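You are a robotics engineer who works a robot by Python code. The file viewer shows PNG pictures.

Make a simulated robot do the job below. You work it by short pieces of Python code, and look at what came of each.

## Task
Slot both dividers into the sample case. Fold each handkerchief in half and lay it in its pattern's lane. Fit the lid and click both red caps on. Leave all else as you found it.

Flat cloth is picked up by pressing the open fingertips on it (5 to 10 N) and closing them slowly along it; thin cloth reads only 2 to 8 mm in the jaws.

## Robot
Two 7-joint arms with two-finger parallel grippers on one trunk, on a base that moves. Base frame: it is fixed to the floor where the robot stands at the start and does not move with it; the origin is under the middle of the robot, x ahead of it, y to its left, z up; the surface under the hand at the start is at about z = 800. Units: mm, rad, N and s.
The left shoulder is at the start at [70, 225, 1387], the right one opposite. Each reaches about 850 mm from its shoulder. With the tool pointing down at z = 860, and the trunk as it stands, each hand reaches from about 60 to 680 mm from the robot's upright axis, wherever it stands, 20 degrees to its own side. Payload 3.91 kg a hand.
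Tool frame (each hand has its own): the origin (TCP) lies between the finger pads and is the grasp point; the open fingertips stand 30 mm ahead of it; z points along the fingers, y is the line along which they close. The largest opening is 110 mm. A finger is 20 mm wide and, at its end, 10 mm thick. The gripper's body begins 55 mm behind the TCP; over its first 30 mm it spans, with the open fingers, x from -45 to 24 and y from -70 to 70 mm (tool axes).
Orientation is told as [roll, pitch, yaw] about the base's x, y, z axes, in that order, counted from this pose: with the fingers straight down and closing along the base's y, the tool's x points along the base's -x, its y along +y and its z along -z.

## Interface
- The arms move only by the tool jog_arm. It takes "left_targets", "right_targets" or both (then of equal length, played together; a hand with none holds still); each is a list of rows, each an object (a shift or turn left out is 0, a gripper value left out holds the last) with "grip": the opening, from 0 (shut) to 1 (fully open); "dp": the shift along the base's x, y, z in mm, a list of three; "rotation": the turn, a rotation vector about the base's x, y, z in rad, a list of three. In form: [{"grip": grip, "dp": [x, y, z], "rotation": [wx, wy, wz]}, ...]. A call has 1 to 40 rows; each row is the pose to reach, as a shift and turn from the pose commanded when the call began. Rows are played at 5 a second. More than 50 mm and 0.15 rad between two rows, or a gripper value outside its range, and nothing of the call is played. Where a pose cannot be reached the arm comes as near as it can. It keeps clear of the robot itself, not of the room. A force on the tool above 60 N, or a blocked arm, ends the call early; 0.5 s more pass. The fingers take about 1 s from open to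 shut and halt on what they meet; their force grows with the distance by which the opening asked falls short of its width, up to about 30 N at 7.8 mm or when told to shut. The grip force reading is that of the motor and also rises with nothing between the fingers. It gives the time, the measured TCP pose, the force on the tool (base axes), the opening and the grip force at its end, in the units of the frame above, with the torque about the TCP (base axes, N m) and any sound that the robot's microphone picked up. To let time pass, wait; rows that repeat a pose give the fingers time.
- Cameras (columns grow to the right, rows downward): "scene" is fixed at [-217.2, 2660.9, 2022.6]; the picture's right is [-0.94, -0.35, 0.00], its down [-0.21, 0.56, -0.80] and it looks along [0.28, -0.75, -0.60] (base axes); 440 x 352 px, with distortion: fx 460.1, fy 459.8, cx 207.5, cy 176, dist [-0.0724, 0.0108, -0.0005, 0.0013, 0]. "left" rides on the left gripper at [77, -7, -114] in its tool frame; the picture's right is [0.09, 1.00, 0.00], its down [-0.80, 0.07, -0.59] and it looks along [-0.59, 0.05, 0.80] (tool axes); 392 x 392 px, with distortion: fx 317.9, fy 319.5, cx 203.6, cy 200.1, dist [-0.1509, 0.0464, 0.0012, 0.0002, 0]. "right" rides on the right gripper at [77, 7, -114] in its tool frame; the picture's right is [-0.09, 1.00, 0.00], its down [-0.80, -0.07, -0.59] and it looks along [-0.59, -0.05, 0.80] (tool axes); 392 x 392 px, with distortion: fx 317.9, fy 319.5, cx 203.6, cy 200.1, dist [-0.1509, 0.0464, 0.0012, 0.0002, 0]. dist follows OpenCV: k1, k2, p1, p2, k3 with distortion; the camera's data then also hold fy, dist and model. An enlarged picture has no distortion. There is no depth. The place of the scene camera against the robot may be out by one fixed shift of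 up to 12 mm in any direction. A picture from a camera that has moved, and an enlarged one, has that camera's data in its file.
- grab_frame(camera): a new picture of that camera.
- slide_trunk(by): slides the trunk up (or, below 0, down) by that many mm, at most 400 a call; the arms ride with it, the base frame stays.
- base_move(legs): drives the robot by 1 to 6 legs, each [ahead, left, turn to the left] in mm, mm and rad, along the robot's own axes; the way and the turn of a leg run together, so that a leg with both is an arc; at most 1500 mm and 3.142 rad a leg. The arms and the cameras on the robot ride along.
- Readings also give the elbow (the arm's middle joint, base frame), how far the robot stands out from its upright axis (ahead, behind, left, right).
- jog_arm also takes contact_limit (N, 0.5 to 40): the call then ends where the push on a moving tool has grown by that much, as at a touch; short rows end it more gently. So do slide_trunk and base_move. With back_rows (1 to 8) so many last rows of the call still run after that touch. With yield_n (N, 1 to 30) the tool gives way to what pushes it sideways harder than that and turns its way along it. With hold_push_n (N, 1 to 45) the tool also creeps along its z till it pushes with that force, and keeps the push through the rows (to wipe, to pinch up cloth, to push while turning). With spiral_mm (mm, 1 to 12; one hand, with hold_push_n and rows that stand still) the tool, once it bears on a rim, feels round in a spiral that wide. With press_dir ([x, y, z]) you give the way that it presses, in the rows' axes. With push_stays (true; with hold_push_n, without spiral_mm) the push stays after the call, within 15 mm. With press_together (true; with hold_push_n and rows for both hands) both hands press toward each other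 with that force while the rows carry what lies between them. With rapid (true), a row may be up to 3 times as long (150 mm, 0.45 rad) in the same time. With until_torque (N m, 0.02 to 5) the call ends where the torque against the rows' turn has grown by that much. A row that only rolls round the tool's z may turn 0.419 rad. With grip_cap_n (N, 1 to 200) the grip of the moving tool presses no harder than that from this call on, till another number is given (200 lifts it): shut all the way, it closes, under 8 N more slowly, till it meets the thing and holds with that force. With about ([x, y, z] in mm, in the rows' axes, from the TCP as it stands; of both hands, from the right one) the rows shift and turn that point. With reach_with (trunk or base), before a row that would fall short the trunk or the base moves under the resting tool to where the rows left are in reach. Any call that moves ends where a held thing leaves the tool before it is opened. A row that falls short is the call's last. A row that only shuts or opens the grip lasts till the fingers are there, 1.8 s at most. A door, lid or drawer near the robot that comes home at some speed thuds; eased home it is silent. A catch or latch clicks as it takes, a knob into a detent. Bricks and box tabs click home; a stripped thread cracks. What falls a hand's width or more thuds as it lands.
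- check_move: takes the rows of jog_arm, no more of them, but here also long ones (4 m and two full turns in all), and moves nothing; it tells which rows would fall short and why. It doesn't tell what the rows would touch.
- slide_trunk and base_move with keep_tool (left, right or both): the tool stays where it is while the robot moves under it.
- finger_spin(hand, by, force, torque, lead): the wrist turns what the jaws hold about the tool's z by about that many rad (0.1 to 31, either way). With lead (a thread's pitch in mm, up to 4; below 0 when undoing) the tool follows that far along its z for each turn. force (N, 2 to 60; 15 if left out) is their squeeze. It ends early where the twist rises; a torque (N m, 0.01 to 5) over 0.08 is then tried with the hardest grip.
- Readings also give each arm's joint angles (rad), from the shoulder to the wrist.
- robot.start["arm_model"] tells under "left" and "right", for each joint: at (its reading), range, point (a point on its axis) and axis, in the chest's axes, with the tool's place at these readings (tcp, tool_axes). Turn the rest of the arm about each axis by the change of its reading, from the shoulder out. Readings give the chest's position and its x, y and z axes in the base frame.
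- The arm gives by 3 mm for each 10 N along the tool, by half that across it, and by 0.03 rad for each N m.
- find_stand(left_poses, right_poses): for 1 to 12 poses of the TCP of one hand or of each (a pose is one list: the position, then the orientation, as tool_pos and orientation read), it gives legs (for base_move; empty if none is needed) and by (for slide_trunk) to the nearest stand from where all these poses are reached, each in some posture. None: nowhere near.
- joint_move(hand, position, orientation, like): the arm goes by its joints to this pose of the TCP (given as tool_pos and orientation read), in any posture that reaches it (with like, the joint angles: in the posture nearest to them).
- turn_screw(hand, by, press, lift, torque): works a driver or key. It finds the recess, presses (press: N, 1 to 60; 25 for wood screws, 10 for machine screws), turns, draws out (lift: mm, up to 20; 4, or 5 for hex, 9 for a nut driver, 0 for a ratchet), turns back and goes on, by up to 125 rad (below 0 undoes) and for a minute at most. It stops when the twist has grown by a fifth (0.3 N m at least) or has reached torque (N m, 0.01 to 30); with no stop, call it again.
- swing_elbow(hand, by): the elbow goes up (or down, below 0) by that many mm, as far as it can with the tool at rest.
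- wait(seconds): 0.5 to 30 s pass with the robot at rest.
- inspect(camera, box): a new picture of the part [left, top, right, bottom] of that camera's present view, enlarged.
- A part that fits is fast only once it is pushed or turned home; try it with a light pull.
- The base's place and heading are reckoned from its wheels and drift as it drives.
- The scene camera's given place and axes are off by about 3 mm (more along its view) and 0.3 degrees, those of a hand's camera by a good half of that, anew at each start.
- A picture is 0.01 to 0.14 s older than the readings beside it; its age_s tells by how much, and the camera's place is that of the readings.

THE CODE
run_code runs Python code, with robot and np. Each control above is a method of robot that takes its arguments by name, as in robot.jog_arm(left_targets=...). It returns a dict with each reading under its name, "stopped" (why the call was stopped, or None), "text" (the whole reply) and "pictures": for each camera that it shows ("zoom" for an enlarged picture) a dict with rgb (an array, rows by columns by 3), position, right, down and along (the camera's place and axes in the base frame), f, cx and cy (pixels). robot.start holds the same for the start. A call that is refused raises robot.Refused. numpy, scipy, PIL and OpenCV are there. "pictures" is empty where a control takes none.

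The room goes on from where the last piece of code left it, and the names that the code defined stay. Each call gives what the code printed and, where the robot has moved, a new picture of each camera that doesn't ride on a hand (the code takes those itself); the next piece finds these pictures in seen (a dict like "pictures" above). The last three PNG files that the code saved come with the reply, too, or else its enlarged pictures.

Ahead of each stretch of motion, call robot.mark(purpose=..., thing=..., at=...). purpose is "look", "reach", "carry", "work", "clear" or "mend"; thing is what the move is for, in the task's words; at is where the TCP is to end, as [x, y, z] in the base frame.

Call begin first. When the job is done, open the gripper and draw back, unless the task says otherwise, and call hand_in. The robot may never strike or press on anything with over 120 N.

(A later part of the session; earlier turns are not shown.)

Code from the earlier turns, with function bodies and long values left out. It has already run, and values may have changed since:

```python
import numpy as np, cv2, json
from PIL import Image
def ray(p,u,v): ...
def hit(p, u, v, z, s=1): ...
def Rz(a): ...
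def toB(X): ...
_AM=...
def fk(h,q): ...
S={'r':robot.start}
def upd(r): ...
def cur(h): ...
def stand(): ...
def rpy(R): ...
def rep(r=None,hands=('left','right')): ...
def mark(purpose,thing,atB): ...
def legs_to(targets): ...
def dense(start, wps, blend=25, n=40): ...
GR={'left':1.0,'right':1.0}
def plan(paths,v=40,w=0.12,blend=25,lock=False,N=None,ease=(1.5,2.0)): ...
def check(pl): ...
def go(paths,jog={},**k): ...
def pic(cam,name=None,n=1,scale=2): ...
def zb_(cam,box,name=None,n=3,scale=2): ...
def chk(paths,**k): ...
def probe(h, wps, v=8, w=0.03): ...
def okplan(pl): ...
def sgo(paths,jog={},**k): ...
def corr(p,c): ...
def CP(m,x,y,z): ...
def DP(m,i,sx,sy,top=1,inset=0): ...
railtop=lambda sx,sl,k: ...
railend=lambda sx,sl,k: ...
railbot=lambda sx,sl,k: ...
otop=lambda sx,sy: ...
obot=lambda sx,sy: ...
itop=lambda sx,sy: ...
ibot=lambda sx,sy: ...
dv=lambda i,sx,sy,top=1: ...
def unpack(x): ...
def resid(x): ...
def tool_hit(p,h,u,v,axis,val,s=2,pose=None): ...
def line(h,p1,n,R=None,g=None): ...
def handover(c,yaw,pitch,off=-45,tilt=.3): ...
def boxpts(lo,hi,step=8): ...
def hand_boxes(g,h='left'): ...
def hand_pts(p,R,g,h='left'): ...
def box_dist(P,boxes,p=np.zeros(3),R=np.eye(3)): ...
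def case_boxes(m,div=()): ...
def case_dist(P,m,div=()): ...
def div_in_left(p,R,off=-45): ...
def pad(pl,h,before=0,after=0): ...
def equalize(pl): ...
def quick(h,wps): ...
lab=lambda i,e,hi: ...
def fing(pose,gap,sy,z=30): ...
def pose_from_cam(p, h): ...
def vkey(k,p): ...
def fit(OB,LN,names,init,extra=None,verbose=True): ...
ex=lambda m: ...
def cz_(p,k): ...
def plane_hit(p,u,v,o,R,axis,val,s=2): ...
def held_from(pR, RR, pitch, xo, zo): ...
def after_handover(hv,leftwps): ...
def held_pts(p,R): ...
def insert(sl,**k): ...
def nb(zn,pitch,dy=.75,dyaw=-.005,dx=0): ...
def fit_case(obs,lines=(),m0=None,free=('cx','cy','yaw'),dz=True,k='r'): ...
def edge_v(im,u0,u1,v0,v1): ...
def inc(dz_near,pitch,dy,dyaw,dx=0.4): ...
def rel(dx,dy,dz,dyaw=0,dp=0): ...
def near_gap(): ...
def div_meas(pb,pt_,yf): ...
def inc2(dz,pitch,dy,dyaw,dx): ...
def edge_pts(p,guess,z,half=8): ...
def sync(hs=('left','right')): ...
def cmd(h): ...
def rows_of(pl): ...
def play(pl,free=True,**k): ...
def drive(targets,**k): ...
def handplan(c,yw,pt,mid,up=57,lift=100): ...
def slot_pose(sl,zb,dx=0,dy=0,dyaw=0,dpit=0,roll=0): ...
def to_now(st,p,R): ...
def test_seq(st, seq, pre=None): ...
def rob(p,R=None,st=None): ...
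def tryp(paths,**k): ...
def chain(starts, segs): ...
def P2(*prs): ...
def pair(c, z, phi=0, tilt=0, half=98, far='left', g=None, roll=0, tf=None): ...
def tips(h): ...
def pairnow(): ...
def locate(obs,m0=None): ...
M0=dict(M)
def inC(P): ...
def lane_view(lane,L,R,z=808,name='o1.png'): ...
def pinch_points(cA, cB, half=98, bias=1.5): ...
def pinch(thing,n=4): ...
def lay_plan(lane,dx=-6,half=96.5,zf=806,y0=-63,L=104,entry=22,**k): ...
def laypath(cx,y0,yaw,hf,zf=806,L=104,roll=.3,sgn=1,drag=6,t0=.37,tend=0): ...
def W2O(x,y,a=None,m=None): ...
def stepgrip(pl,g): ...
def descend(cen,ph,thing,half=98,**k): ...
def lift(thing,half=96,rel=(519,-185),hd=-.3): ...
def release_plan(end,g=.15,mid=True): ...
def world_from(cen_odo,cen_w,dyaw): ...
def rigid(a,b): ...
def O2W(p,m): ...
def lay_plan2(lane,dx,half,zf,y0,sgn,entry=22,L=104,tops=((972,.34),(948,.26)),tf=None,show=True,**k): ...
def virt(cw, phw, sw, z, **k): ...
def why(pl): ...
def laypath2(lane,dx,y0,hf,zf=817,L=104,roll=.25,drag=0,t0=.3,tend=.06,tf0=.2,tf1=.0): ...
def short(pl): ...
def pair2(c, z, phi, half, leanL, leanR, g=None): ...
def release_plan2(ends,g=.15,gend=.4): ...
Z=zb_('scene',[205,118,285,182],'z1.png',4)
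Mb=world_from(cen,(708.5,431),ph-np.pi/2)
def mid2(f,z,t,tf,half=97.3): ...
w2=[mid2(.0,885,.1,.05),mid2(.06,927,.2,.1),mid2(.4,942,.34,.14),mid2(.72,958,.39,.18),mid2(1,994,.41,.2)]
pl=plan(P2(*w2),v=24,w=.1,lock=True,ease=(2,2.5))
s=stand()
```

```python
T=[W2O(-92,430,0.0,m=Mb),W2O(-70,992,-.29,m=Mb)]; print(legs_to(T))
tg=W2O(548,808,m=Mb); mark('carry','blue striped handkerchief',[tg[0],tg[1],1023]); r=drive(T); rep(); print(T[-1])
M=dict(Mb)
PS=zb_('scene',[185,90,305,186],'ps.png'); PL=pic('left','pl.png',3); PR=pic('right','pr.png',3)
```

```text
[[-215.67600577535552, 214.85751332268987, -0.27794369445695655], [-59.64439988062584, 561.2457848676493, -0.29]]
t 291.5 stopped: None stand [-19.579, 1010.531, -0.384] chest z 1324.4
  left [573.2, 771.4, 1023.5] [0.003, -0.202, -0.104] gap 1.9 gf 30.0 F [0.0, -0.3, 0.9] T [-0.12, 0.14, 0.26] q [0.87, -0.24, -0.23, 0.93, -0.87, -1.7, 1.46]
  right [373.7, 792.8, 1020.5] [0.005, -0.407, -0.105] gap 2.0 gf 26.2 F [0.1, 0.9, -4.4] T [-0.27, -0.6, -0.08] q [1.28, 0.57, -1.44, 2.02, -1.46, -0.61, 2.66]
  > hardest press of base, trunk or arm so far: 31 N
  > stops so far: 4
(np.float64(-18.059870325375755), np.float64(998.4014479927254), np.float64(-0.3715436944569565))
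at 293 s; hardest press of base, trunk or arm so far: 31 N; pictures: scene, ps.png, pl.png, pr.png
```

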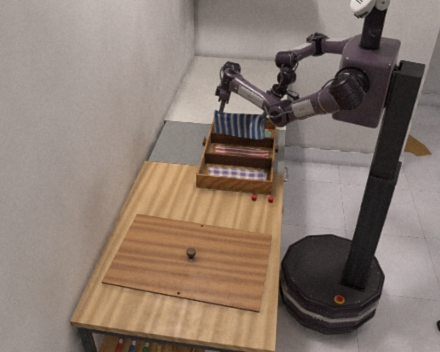

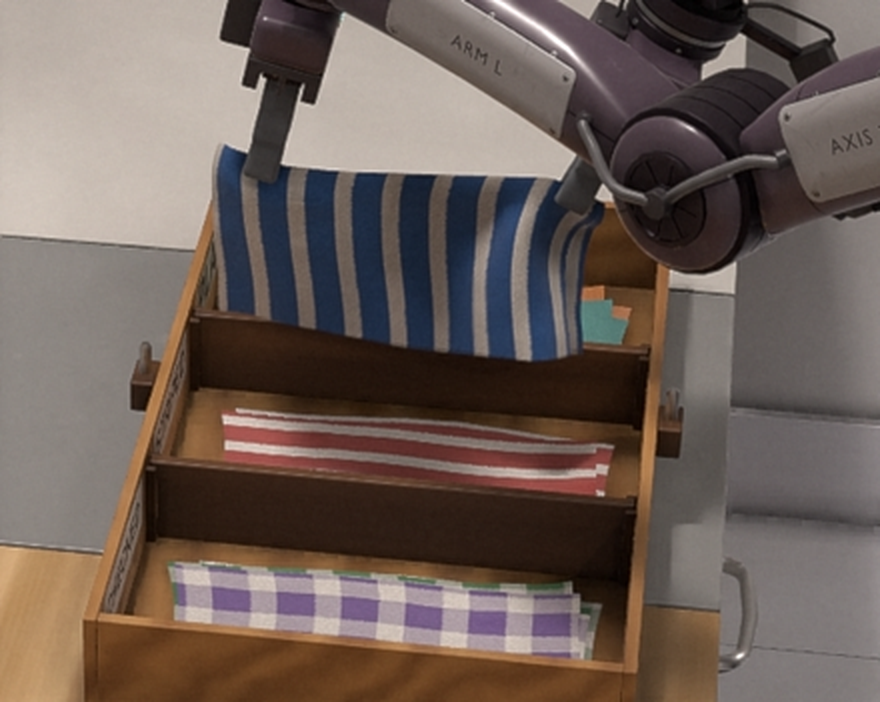

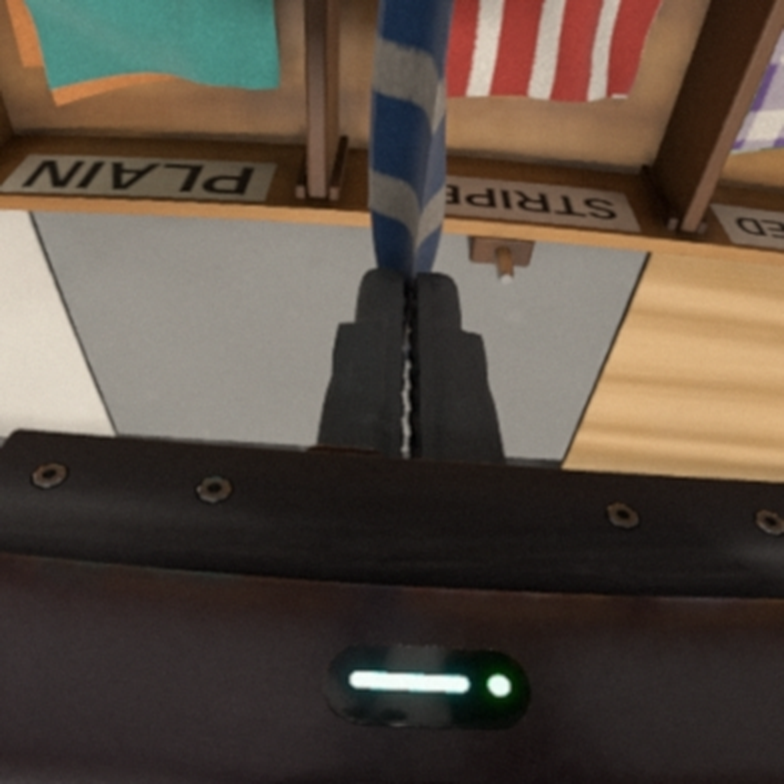

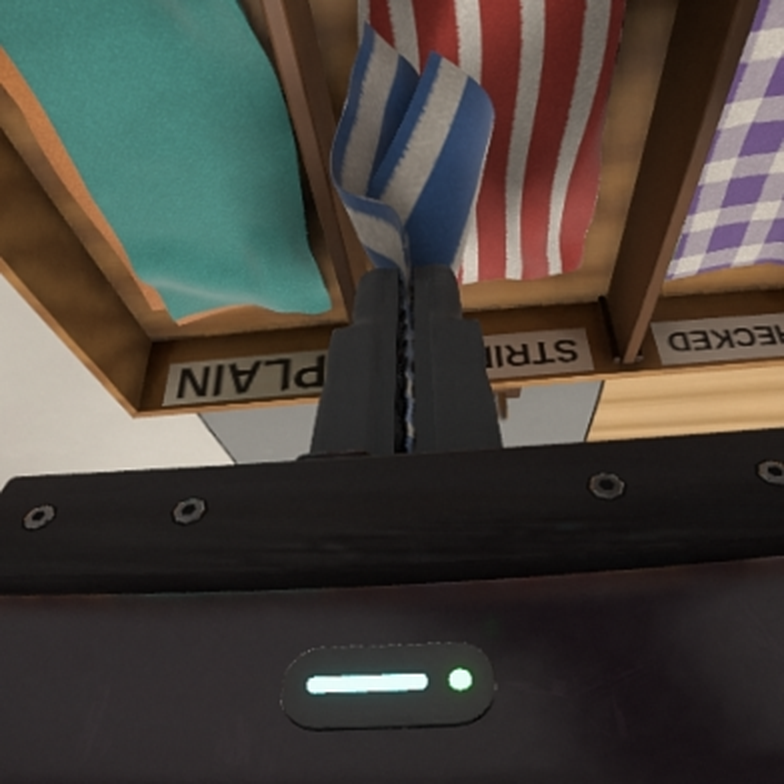

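```python
M=locate([('l',PL,277,163,lab(-1,1,0)),('l',PL,269,203,lab(-1,1,1)),('l',PL,30,154,lab(-1,-1,0)),('l',PL,626,193,lab(0,1,0)),('l',PL,641,232,lab(0,1,1)),('l',PL,711,203,lab(1,-1,0)),('l',PL,730,242,lab(1,-1,1)),
 ('r',PR,168,366,lab(-1,-1,0)),('r',PR,161,407,lab(-1,-1,1)),('r',PR,586,329,lab(0,1,0)),('r',PR,594,370,lab(0,1,1)),('r',PR,651,324,lab(1,-1,0)),('r',PR,660,364,lab(1,-1,1))],M)
print('robot',inC([*stand()[:2],0]).round(),stand()[2]-M['yaw'],'tips',inC(tips('left')).round(),inC(tips('right')).round())
Z1=zb_('right',[10,80,170,200],'z1.png',4); Z2=zb_('left',[0,0,150,110],'z2.png',4)
for t0,te in ((.31,.06),(.2,.05),(.1,.0),(.03,0)):
    W=laypath2(0,-4,-57,97.3,t0=t0,tend=te,tf0=.08,tf1=0.,L=108)
    e=CP(M,-3,-55,0)
    pl=plan(P2(pair(e,968,M['yaw'],.2+t0*.45,97.3,g=0.,tf=.12),*W),v=16,w=.06,lock=True,blend=14); print(t0,short(pl))
```

```text
case 480.3 828.5 -0.0915 res px [-1  1 -7 -1 -3  1 -1  1  1  1  0  1  5  1  2 -3  2 -2 -1 -2  1 -1  0 -2  3  0]
robot [-514.  136. -800.] -0.29208836168065494 tips [104. -48. 194.] [-91. -45. 193.]
0.31 (16, True, [])
0.2 (17, True, [])
0.1 (18, True, [])
0.03 (19, True, [])
at 293 s; hardest press of base, trunk or arm so far: 31 N; pictures: scene, z1.png, z2.png
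```

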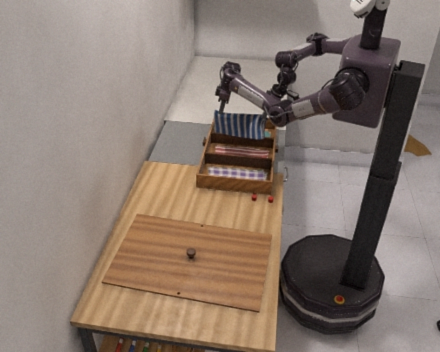

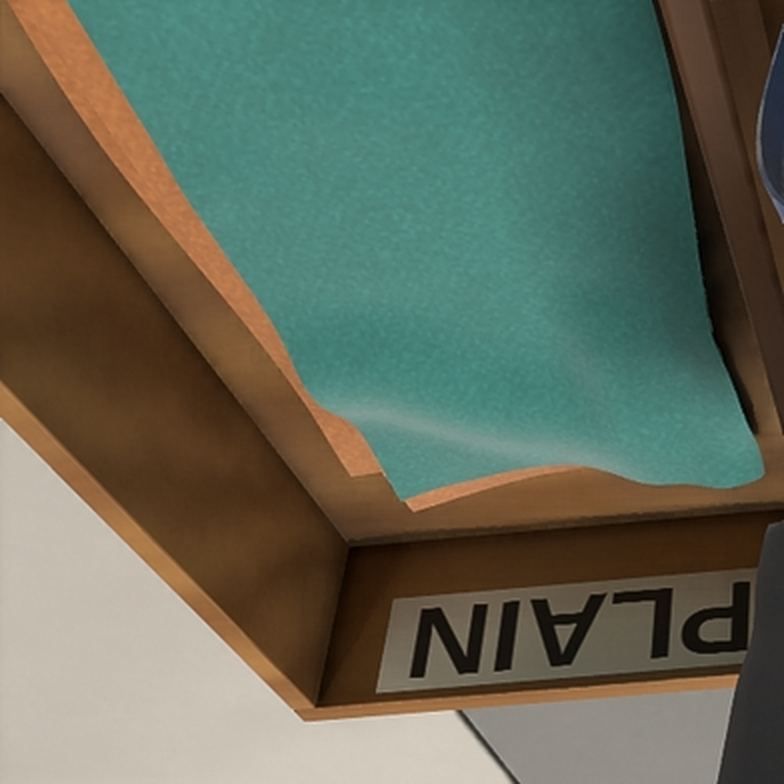

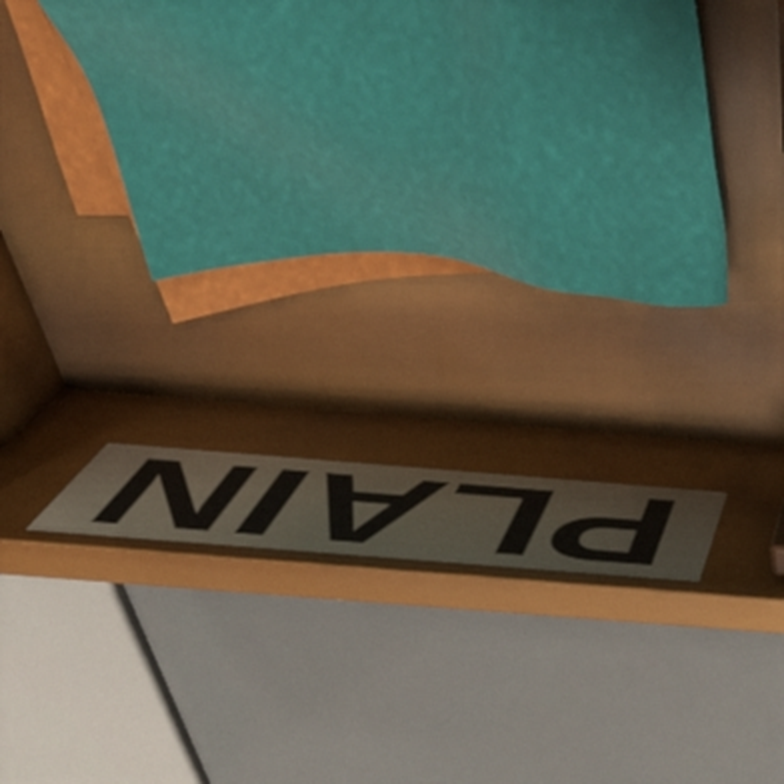

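```python
W=laypath2(0,-3,-61,97.4,t0=.05,tend=0.,tf0=.04,tf1=0.,L=108,zf=816,drag=0)
e=CP(M,0,-54,0)
pl=plan(P2(pair(e,972,M['yaw'],.17,97.4,g=0.,tf=.09),W[0]),v=16,w=.07,lock=True,blend=14)
D={h:np.round([case_dist(hand_pts(*x,h),M,(-1,1)) for x in pl[h]]) for h in pl}; print(D)
if okplan(pl):
    mark('carry','blue striped handkerchief',W[-1]['left'][0]); play(pl); rep()
    PS=zb_('scene',[185,90,305,186],'ps.png'); PL=pic('left','pl.png',3); PR=pic('right','pr.png',3)
```

```text
{'left': array([113., 109., 105., 101.,  96.,  88.,  78.,  75.]), 'right': array([113., 109., 104.,  99.,  93.,  85.,  78.,  75.])}
   track left [-0.1  1.4 -0.6] [-0. -4.  3.]
   track right [-0.  -0.4  0. ] [0. 0. 2.]
t 295.9 stopped: None stand [-19.559, 1010.629, -0.384] chest z 1323.6
  left [567.3, 757.6, 969.4] [0.0, -0.038, -0.089] gap 1.9 gf 30.3 F [1.5, -0.8, 1.9] T [0.08, 0.18, -0.05] q [0.97, -0.26, -0.22, 0.6, -0.74, -1.55, 1.37]
  right [373.2, 773.7, 970.0] [-0.0, -0.042, -0.09] gap 2.0 gf 26.6 F [-0.9, 0.1, -3.8] T [-0.15, -0.22, 0.1] q [1.48, 0.46, -1.74, 1.72, -1.35, -0.15, 2.53]
  > left joints allow a turn about the tool's z of: [4.538, -0.873]
  > right joints allow a turn about the tool's z of: [0.524, -5.934]
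  > hardest press of base, trunk or arm so far: 31 N
  > stops so far: 4
at 296 s; hardest press of base, trunk or arm so far: 31 N; pictures: scene, ps.png, pl.png, pr.png
```

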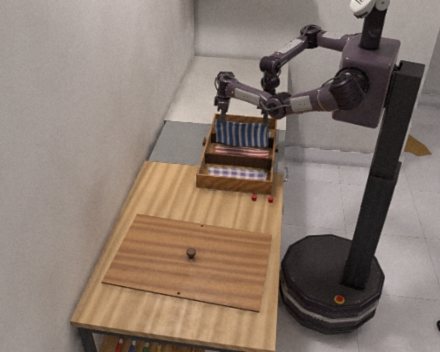

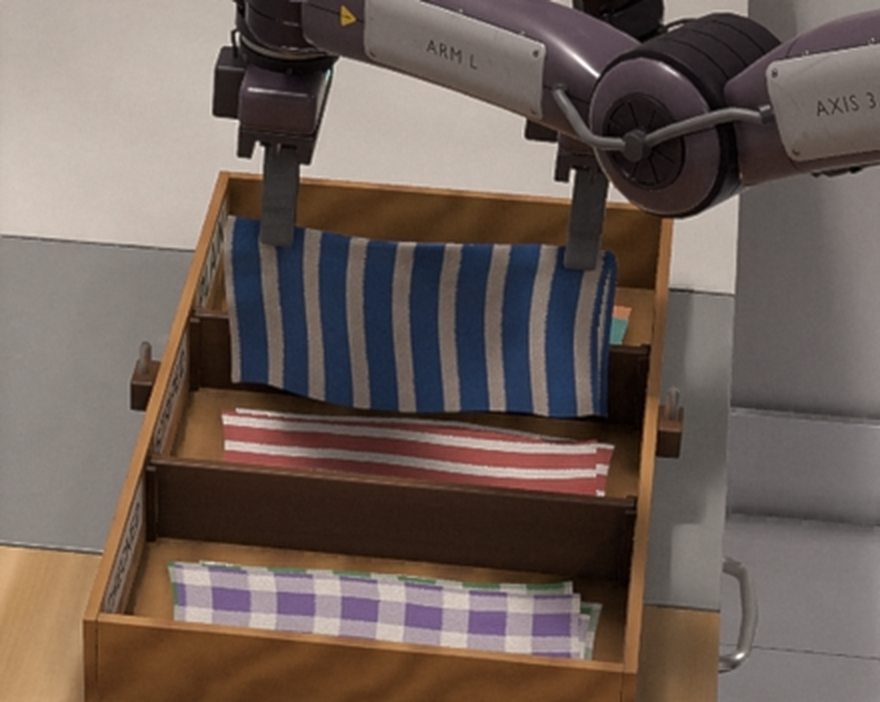

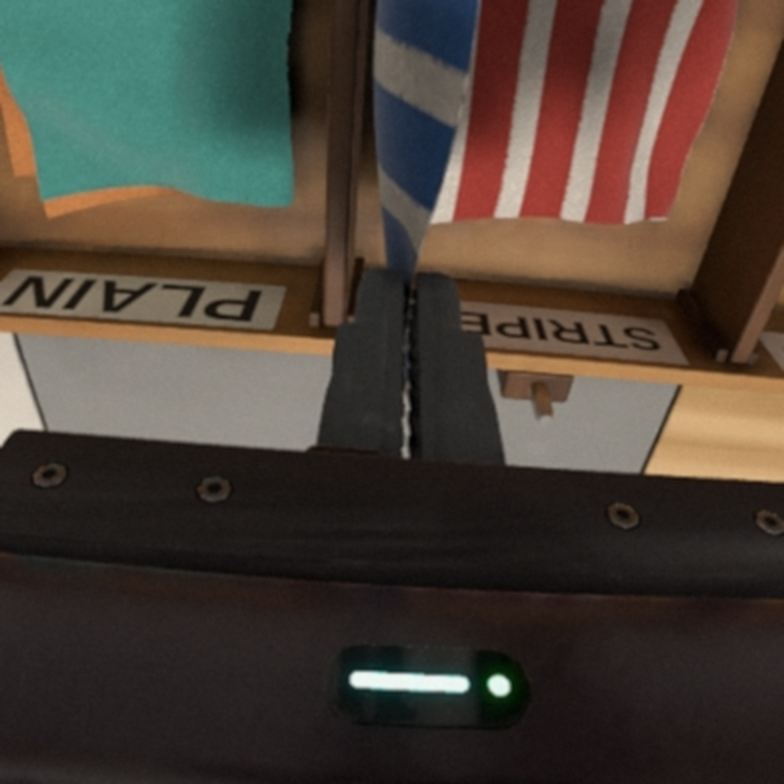

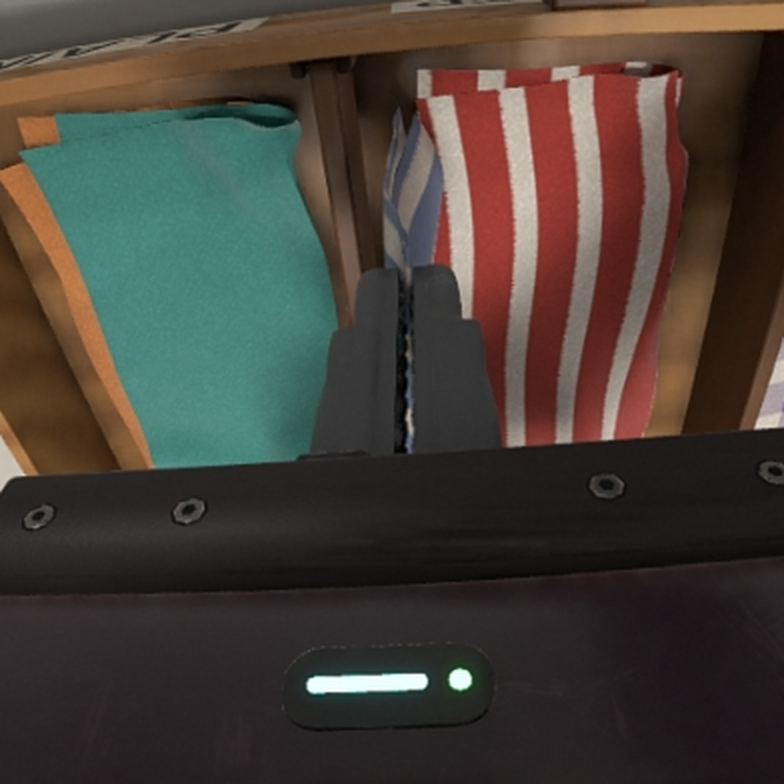

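```python
TL1=zb_('left',[0,0,160,130],'tl1.png',4); TR1=zb_('right',[0,30,170,200],'tr1.png',4); TR0,TL0=Z1,Z2
pl=plan(P2(*W[1:]),v=16,w=.06,lock=True,blend=14); ok=okplan(pl)
D={h:np.round([case_dist(hand_pts(*x,h),M,(-1,1)) for x in pl[h]]) for h in pl}; print(D)
print(np.array([inC(x[0]+30*x[1][:,2]) for x in pl['right']]).round().T)
if ok and min(D[h].min() for h in D)>6:
    mark('carry','blue striped handkerchief',pl['left'][-1][0]); play(pl); rep()
    PL=pic('left',None,3); PR=pic('right',None,3)
    Image.fromarray(np.hstack([PL['rgb'],PR['rgb']])).resize((1176,588),Image.LANCZOS).save('both.png')
```

```text
{'left': array([71., 61., 53., 51., 52., 49., 48., 48., 43., 33., 23., 16., 13.]), 'right': array([71., 61., 53., 51., 46., 43., 42., 41., 41., 33., 23., 16., 13.])}
[[-100. -100. -100. -100. -100. -100. -100. -100. -100. -100. -100. -100. -100.]
 [ -62.  -56.  -47.  -37.  -27.  -16.   -6.    5.   15.   26.   36.   44.   47.]
 [ 136.  124.  112.  102.   92.   82.   72.   62.   52.   42.   33.   25.   23.]]
   track left [ 0.   0.4 -0.1] [4. 2. 3.]
   track right [-0.   0.6  0.3] [-0. -4.  1.]
t 299.9 stopped: None stand [-19.559, 1010.629, -0.384] chest z 1324.0
  left [579.3, 874.5, 852.0] [-0.246, 0.002, -0.089] gap 1.9 gf 30.1 F [-1.3, 0.5, 2.5] T [-0.19, -0.17, -0.07] q [0.64, -0.02, -0.06, 0.83, -0.93, -1.25, 1.26]
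  right [385.2, 892.5, 852.4] [-0.25, -0.004, -0.091] gap 2.0 gf 26.0 F [0.4, 2.0, -3.0] T [-0.38, -0.1, -0.03] q [1.28, -0.19, -1.98, 1.12, -1.35, -0.24, 2.66]
  > left joints allow a turn about the tool's z of: [6.109, -1.571]
  > right joints allow a turn about the tool's z of: [0.349, -2.094]
  > hardest press of base, trunk or arm so far: 31 N
  > stops so far: 4
at 300 s; hardest press of base, trunk or arm so far: 31 N; pictures: scene, tl1.png, tr1.png, both.png
```

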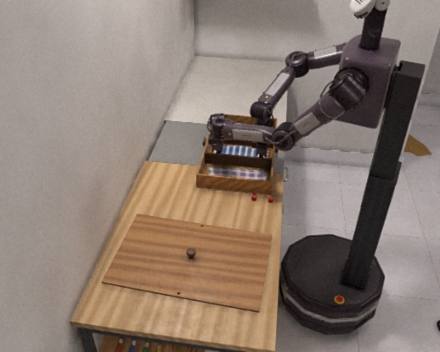

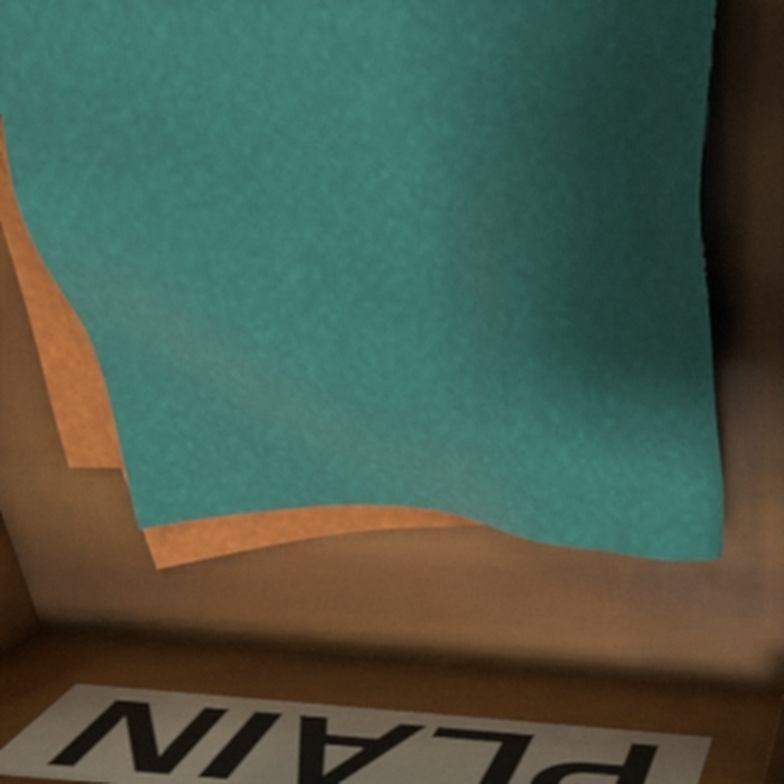

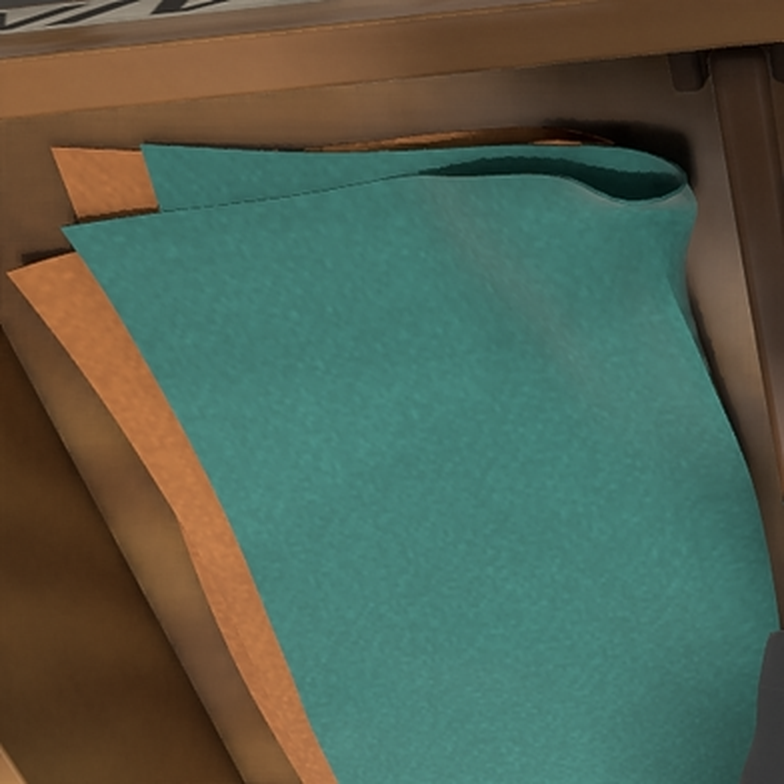

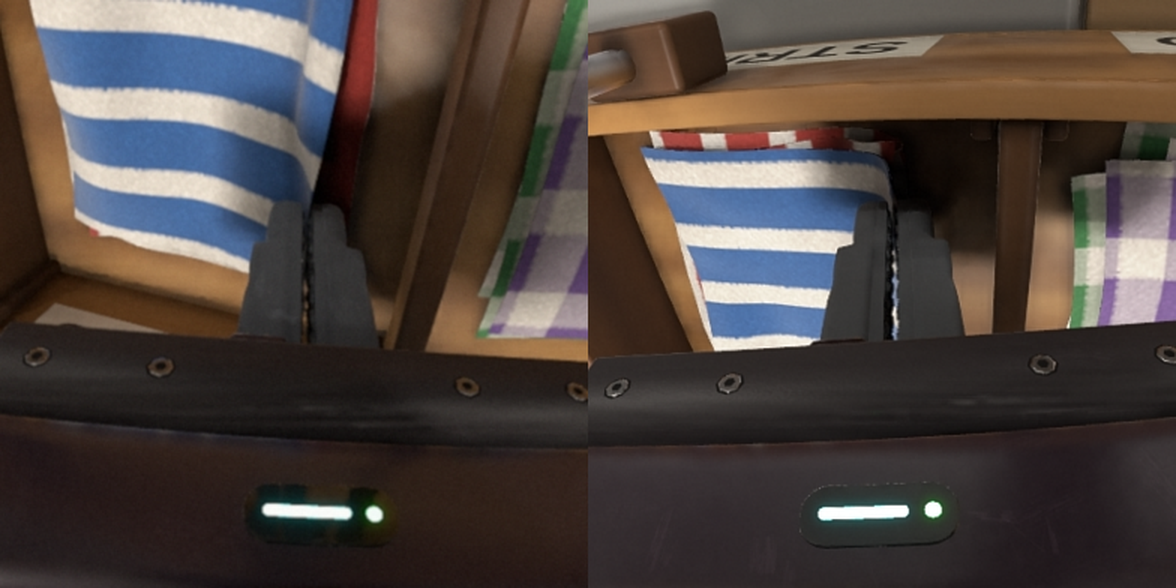

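```python
tl1,tr1,tl0,tr0=cz_(TL1,'l'),cz_(TR1,'r'),cz_(TL0,'l'),cz_(TR0,'r')
def tri2(obs):
    A=np.zeros((3,3)); b=np.zeros(3)
    for p,u,v in obs:
        r=ray(p,(u+.5)/2-.5,(v+.5)/2-.5); r=r/np.linalg.norm(r); Q=np.eye(3)-np.outer(r,r); A+=Q; b+=Q@np.array(p['position'])
    return np.linalg.solve(A,b)
print('teal top far corner',inC(tri2([(tl1,140,528),(tl0,156,279),(tr0,403,499)])).round(1))
print('orange top far corner',inC(tri2([(tl1,158,569),(tl0,174,322),(tr0,411,511)])).round(1))
print('orange bottom far corner',inC(tri2([(tl1,68,466),(tl0,77,215),(tr0,352,475)])).round(1))
print('teal crease far end',inC(tri2([(tl1,721,557),(tl0,726,303),(tr0,762,478)])).round(1))
for nm,uv,z in [('teal top near',(62,228),812),('teal bottom near',(141,144),810),('orange top near',(7,272),809),('orange bottom near',(51,148),807),('teal crease near',(690,185),820),('orange crease near',(615,143),812),('crease mid',(780,625),822)]:
    print(nm,inC(hit(tr1,*uv,z,2)).round())
for nm,uv,z in [('ridge at free edge',(25,225),820),('ridge at far edge',(530,535),820)]:
    print(nm,inC(hit(tl1,*uv,z,2)).round())
for z in (812,818,824): print(z,'bump',inC(hit(tr0,312,398,z,2)).round())
zs=cz_(Z,'s'); o0=CP(M0,0,0,0)
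for y in (-240,-235,-230): print(y,'bump top',plane_hit(zs,298,99,o0,Rz(M0['yaw']),1,y).round(),'edge beside',plane_hit(zs,400,118,o0,Rz(M0['yaw']),1,y).round(),plane_hit(zs,171,102,o0,Rz(M0['yaw']),1,y).round())
```

```text
teal top far corner [ 124.9 -230.    11.3]
orange top far corner [ 134.9 -231.4    8.1]
orange bottom far corner [ 114.9 -242.9    8.1]
teal crease far end [ 114.6 -110.9   24.4]
teal top near [-122. -236.   12.]
teal bottom near [-135. -214.   10.]
orange top near [-114. -254.    9.]
orange bottom near [-135. -234.    7.]
teal crease near [-121. -108.   20.]
orange crease near [-128. -122.   12.]
crease mid [ -23. -105.   22.]
ridge at free edge [  69. -229.   20.]
ridge at far edge [ 115. -148.   20.]
812 bump [  76. -237.   12.]
818 bump [  69. -233.   18.]
824 bump [  63. -229.   24.]
-240 bump top [  66. -240.   14.] edge beside [  18. -240.    8.] [ 127. -240.    6.]
-235 bump top [  66. -235.   17.] edge beside [  17. -235.   11.] [ 126. -235.    9.]
-230 bump top [  65. -230.   20.] edge beside [  17. -230.   14.] [ 125. -230.   12.]
at 300 s; hardest press of base, trunk or arm so far: 31 N; pictures: none, as the robot has not moved
```

```python
END=pair(CP(M,8,56,0),915,M['yaw'],.06,97,g=.25,tf=.08)
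pl=release_plan2([END],gend=.25)
print(np.array([inC(x[0]+30*x[1][:,2]) for x in pl['right']]).round().T)
if okplan(pl):
    mark('clear','blue striped handkerchief',pl['left'][-1][0]); play(pl); rep()
    PS=zb_('scene',[195,105,295,185],'ps.png'); PL=pic('left','pl.png',3); PR=pic('right','pr.png',3)
```

```text
True 7
[ 5.  4.  5. 12. 31. 45. 49.]
[ 5.  4.  5. 12. 30. 45. 49.]
[[-100. -100. -100.  -98.  -95.  -90.  -89.]
 [  47.   50.   55.   58.   58.   56.   56.]
 [  23.   32.   57.   83.   99.  111.  115.]]
   track left [0.2 0.3 0.3] [-5.  1. -0.]
   track right [0.2 0.5 0.3] [-2. -1.  3.]
t 302.3 stopped: None stand [-19.559, 1010.629, -0.384] chest z 1324.8
  left [587.7, 875.2, 945.2] [-0.005, -0.079, -0.092] gap 27.9 gf 0.0 F [-1.5, 0.5, 0.2] T [-0.23, -0.32, 0.03] q [0.7, -0.11, -0.03, 0.99, -1.06, -1.68, 1.43]
  right [395.1, 893.1, 945.2] [-0.002, -0.061, -0.089] gap 26.9 gf 0.1 F [-1.0, 1.5, -2.5] T [-0.36, -0.19, -0.05] q [1.44, 0.09, -1.79, 1.51, -1.31, -0.18, 2.7]
  > left joints allow a turn about the tool's z of: [4.887, -2.793]
  > right joints allow a turn about the tool's z of: [0.349, -4.538]
  > hardest press of base, trunk or arm so far: 31 N
  > stops so far: 4
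at 302 s; hardest press of base, trunk or arm so far: 31 N; pictures: scene, ps.png, pl.png, pr.png
```

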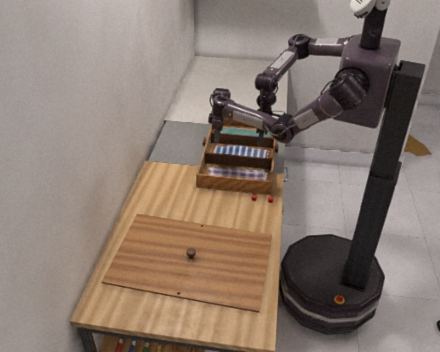

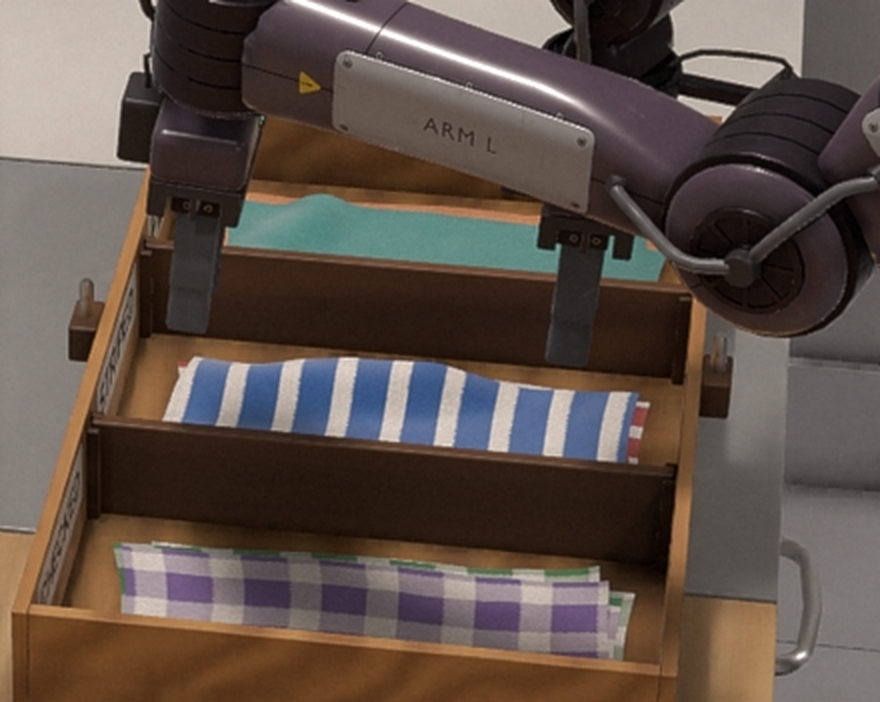

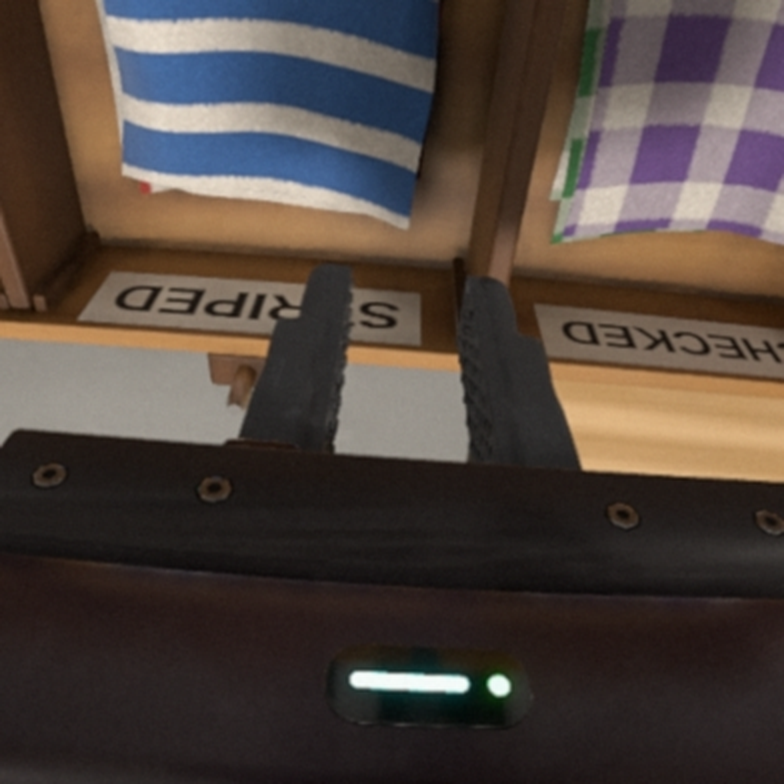

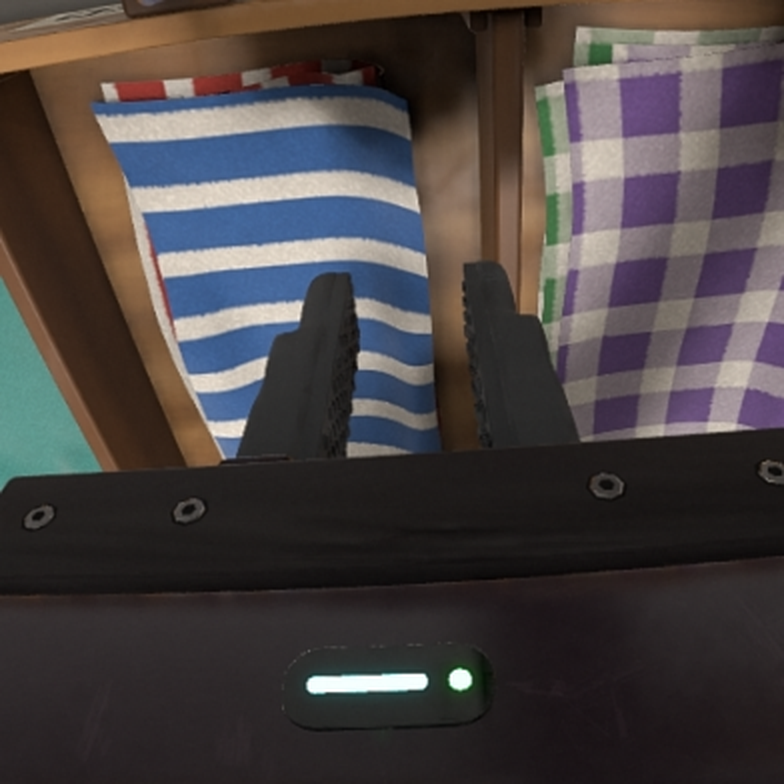

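```python
s=stand(); t=CP(M,-526,-42,0)
mark('mend','teal plain handkerchief',CP(M,93,-121,145)); r=drive([(t[0],t[1],s[2])]); rep()
PS=zb_('scene',[195,95,295,175],'ps.png'); PL=pic('left','pl.png',3); PR=pic('right','pr.png',3)
```

```text
t 304.4 stopped: None stand [-46.513, 835.563, -0.382] chest z 1324.8
  left [559.9, 699.5, 945.3] [-0.002, -0.077, -0.094] gap 27.9 gf 0.1 F [-1.4, 0.8, -0.5] T [-0.25, -0.28, 0.02] q [0.71, -0.11, -0.03, 0.99, -1.05, -1.68, 1.43]
  right [366.9, 717.4, 945.1] [-0.002, -0.061, -0.089] gap 26.9 gf 0.0 F [-0.8, 1.9, -3.4] T [-0.25, -0.23, 0.04] q [1.44, 0.09, -1.79, 1.51, -1.31, -0.18, 2.7]
  > hardest press of base, trunk or arm so far: 31 N
  > stops so far: 4
at 304 s; hardest press of base, trunk or arm so far: 31 N; pictures: scene, ps.png, pl.png, pr.png
```

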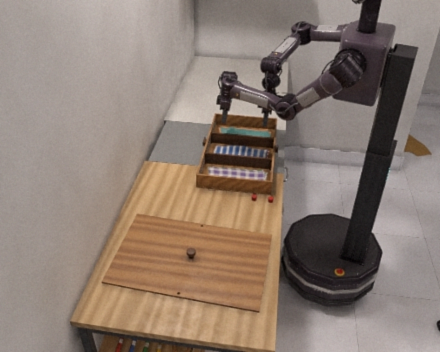

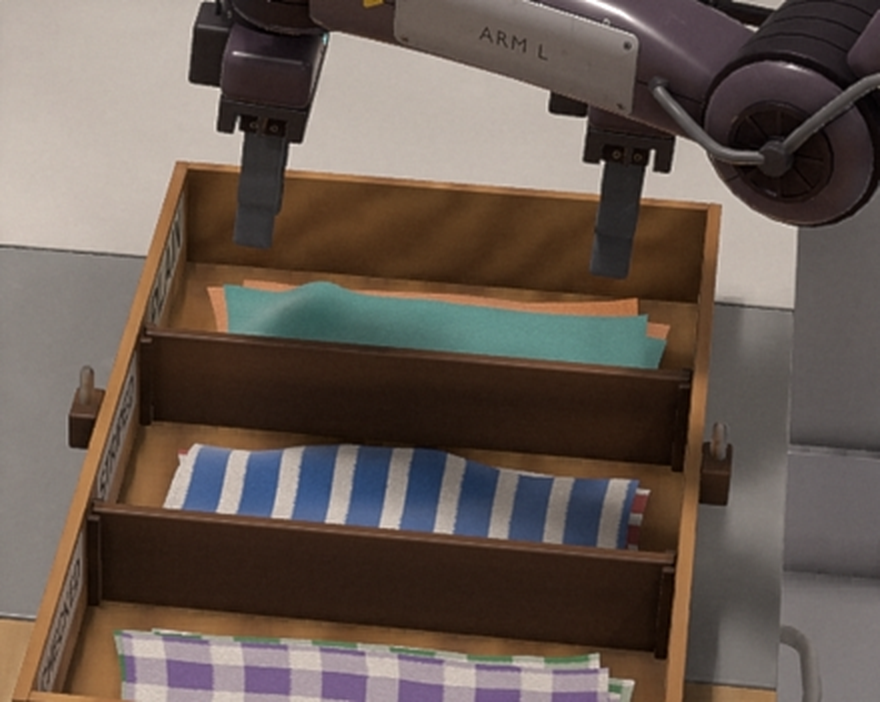

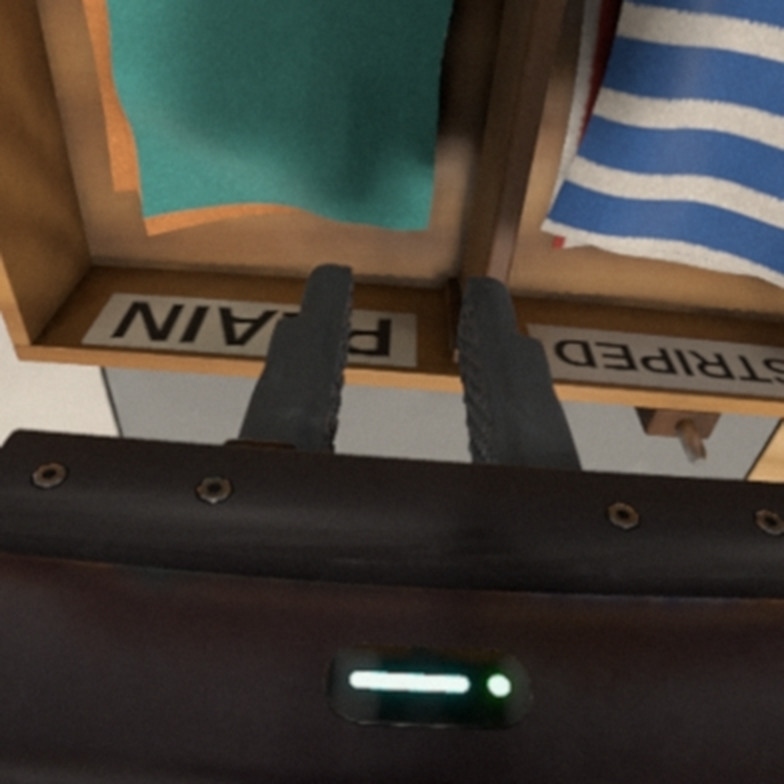

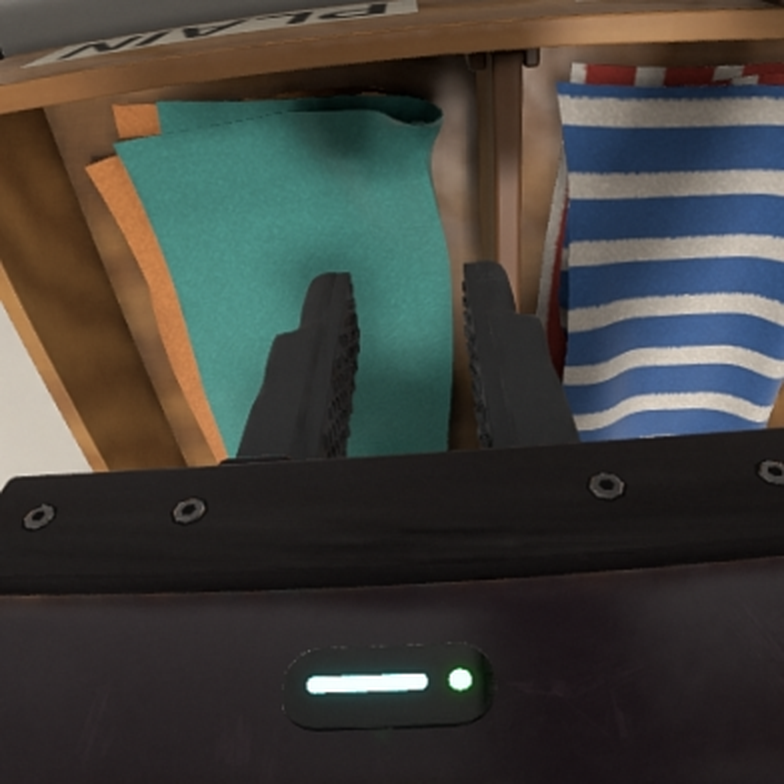

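```python
M=locate([('l',PL,113,294,lab(-1,-1,0)),('l',PL,80,346,lab(-1,-1,1)),('l',PL,416,313,lab(-1,1,0)),('l',PL,416,369,lab(-1,1,1)),('l',PL,528,324,lab(0,-1,0)),('l',PL,35,346,itop(1,-1)),('l',PL,94,264,ibot(1,-1))],M)
print('tips',inC(tips('left')).round(1),inC(tips('right')).round(1))
pl_,pr_=cz_(PL,'l'),cz_(PR,'r')
for uv in [(431,230),(434,180),(438,120),(444,50),(453,0)]: print('L crease',inC(hit(pl_,*uv,820,2)).round(1))
for uv in [(442,115),(431,155),(434,190),(448,260),(451,340),(448,440)]: print('R crease',inC(hit(pr_,*uv,820,2)).round(1))
for uv in [(494,70),(499,250),(521,70),(521,250)]: print('R divider top',inC(hit(pr_,*uv,864,2)).round(1))
for uv in [(492,270),(513,60),(513,275),(570,20)]: print('L divider top',inC(hit(pl_,*uv,864,2)).round(1))
Z1=zb_('right',[120,20,280,180],'z1.png',4); Z2=zb_('left',[160,20,320,180],'z2.png',4)
```

```text
case 478.4 828.8 -0.09 res px [ 0  0  0 -2  1  2  1 -1  1  0 -6  1 -2  1]
tips [  95.1 -121.5  115.4] [ -99.1 -121.   115.2]
L crease [ 117.3 -110.6   20. ]
L crease [  96.4 -111.7   20. ]
L crease [  73.5 -112.7   20. ]
L crease [  49.2 -113.4   20. ]
L crease [  33.1 -112.3   20. ]
R crease [-121.1 -107.4   20. ]
R crease [-106.6 -112.4   20. ]
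R crease [ -92.8 -112.2   20. ]
R crease [ -62.1 -108.3   20. ]
R crease [ -22.  -108.9   20. ]
R crease [  39.7 -113.1   20. ]
R divider top [-144.9  -93.2   64. ]
R divider top [-87.5 -92.2  64. ]
R divider top [-144.4  -85.5   64. ]
R divider top [-86.9 -84.8  64. ]
L divider top [108.9 -91.5  64. ]
L divider top [ 41.5 -96.4  64. ]
L divider top [110.1 -83.9  64. ]
L divider top [ 29.2 -82.7  64. ]
at 304 s; hardest press of base, trunk or arm so far: 31 N; pictures: z1.png, z2.png
```

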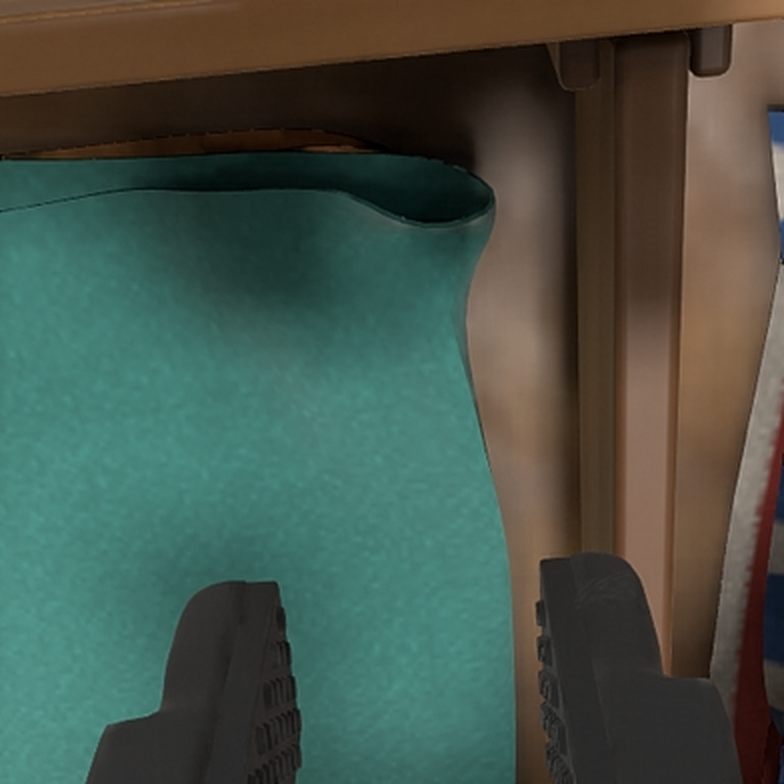

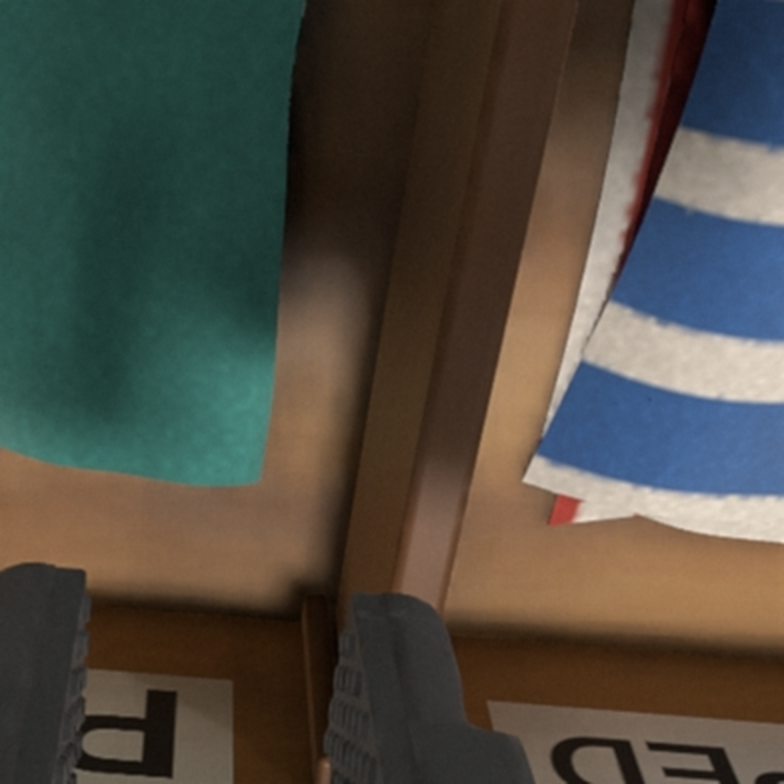

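```python
yaw=M['yaw']; HT=94; dx=-2.5; RO=.06
w=P2(pair(CP(M,dx,-123,0),875,yaw,.02,HT,g=.2,roll=RO,tf=.03),pair(CP(M,dx,-121.5,0),840,yaw,0,HT,g=.2,roll=RO),pair(CP(M,dx,-120.7,0),816.5,yaw,0,HT,g=.2,roll=RO))
G0=dict(GR); GR.update(left=.2,right=.2); pl=plan(w,v=15,lock=True,blend=12,ease=(1.5,3.5)); GR.update(G0)
D={h:np.round([case_dist(hand_pts(*x,h),M,(-1,1)) for x in pl[h]],1) for h in pl}; print(D)
if okplan(pl):
    mark('mend','teal plain handkerchief',pl['left'][-1][0]); play(pl); rep()
    print('tips',inC(tips('left')).round(1),inC(tips('right')).round(1))
    Z1=zb_('right',[120,50,280,210],'z1.png',3); Z2=zb_('left',[120,50,280,210],'z2.png',3)
```

```text
{'left': array([45.5, 34.1, 21.8,  9.9,  4.5,  3.9,  3.4,  3.1,  2.9,  2.9]), 'right': array([45.4, 34. , 21.9, 10. ,  4.5,  3.9,  3.4,  3.1,  2.9,  2.9])}
   track left [ 0.4  0.7 -0.9] [ 1. -0.  5.]
   track right [0.2 1.  0.1] [-6.  1. -1.]
t 306.7 stopped: None stand [-46.493, 835.661, -0.382] chest z 1324.4
  left [558.9, 699.2, 845.5] [0.061, 0.0, -0.085] gap 21.9 gf 0.0 F [0.2, 0.6, 2.4] T [-0.23, 0.06, 0.04] q [0.81, -0.04, -0.33, 0.58, -0.74, -1.35, 1.28]
  right [371.4, 716.5, 846.5] [0.054, 0.0, -0.091] gap 22.0 gf 0.2 F [1.4, 1.3, 0.5] T [-0.34, 0.11, 0.12] q [1.27, 0.04, -1.9, 1.25, -1.11, -0.16, 2.49]
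  > left joints allow a turn about the tool's z of: [4.538, -2.443]
  > right joints allow a turn about the tool's z of: [0.873, -5.934]
  > hardest press of base, trunk or arm so far: 31 N
  > stops so far: 4
tips [  91.9 -120.    15.6] [ -96.4 -119.8   16.5]
at 307 s; hardest press of base, trunk or arm so far: 31 N; pictures: scene, z1.png, z2.png
```

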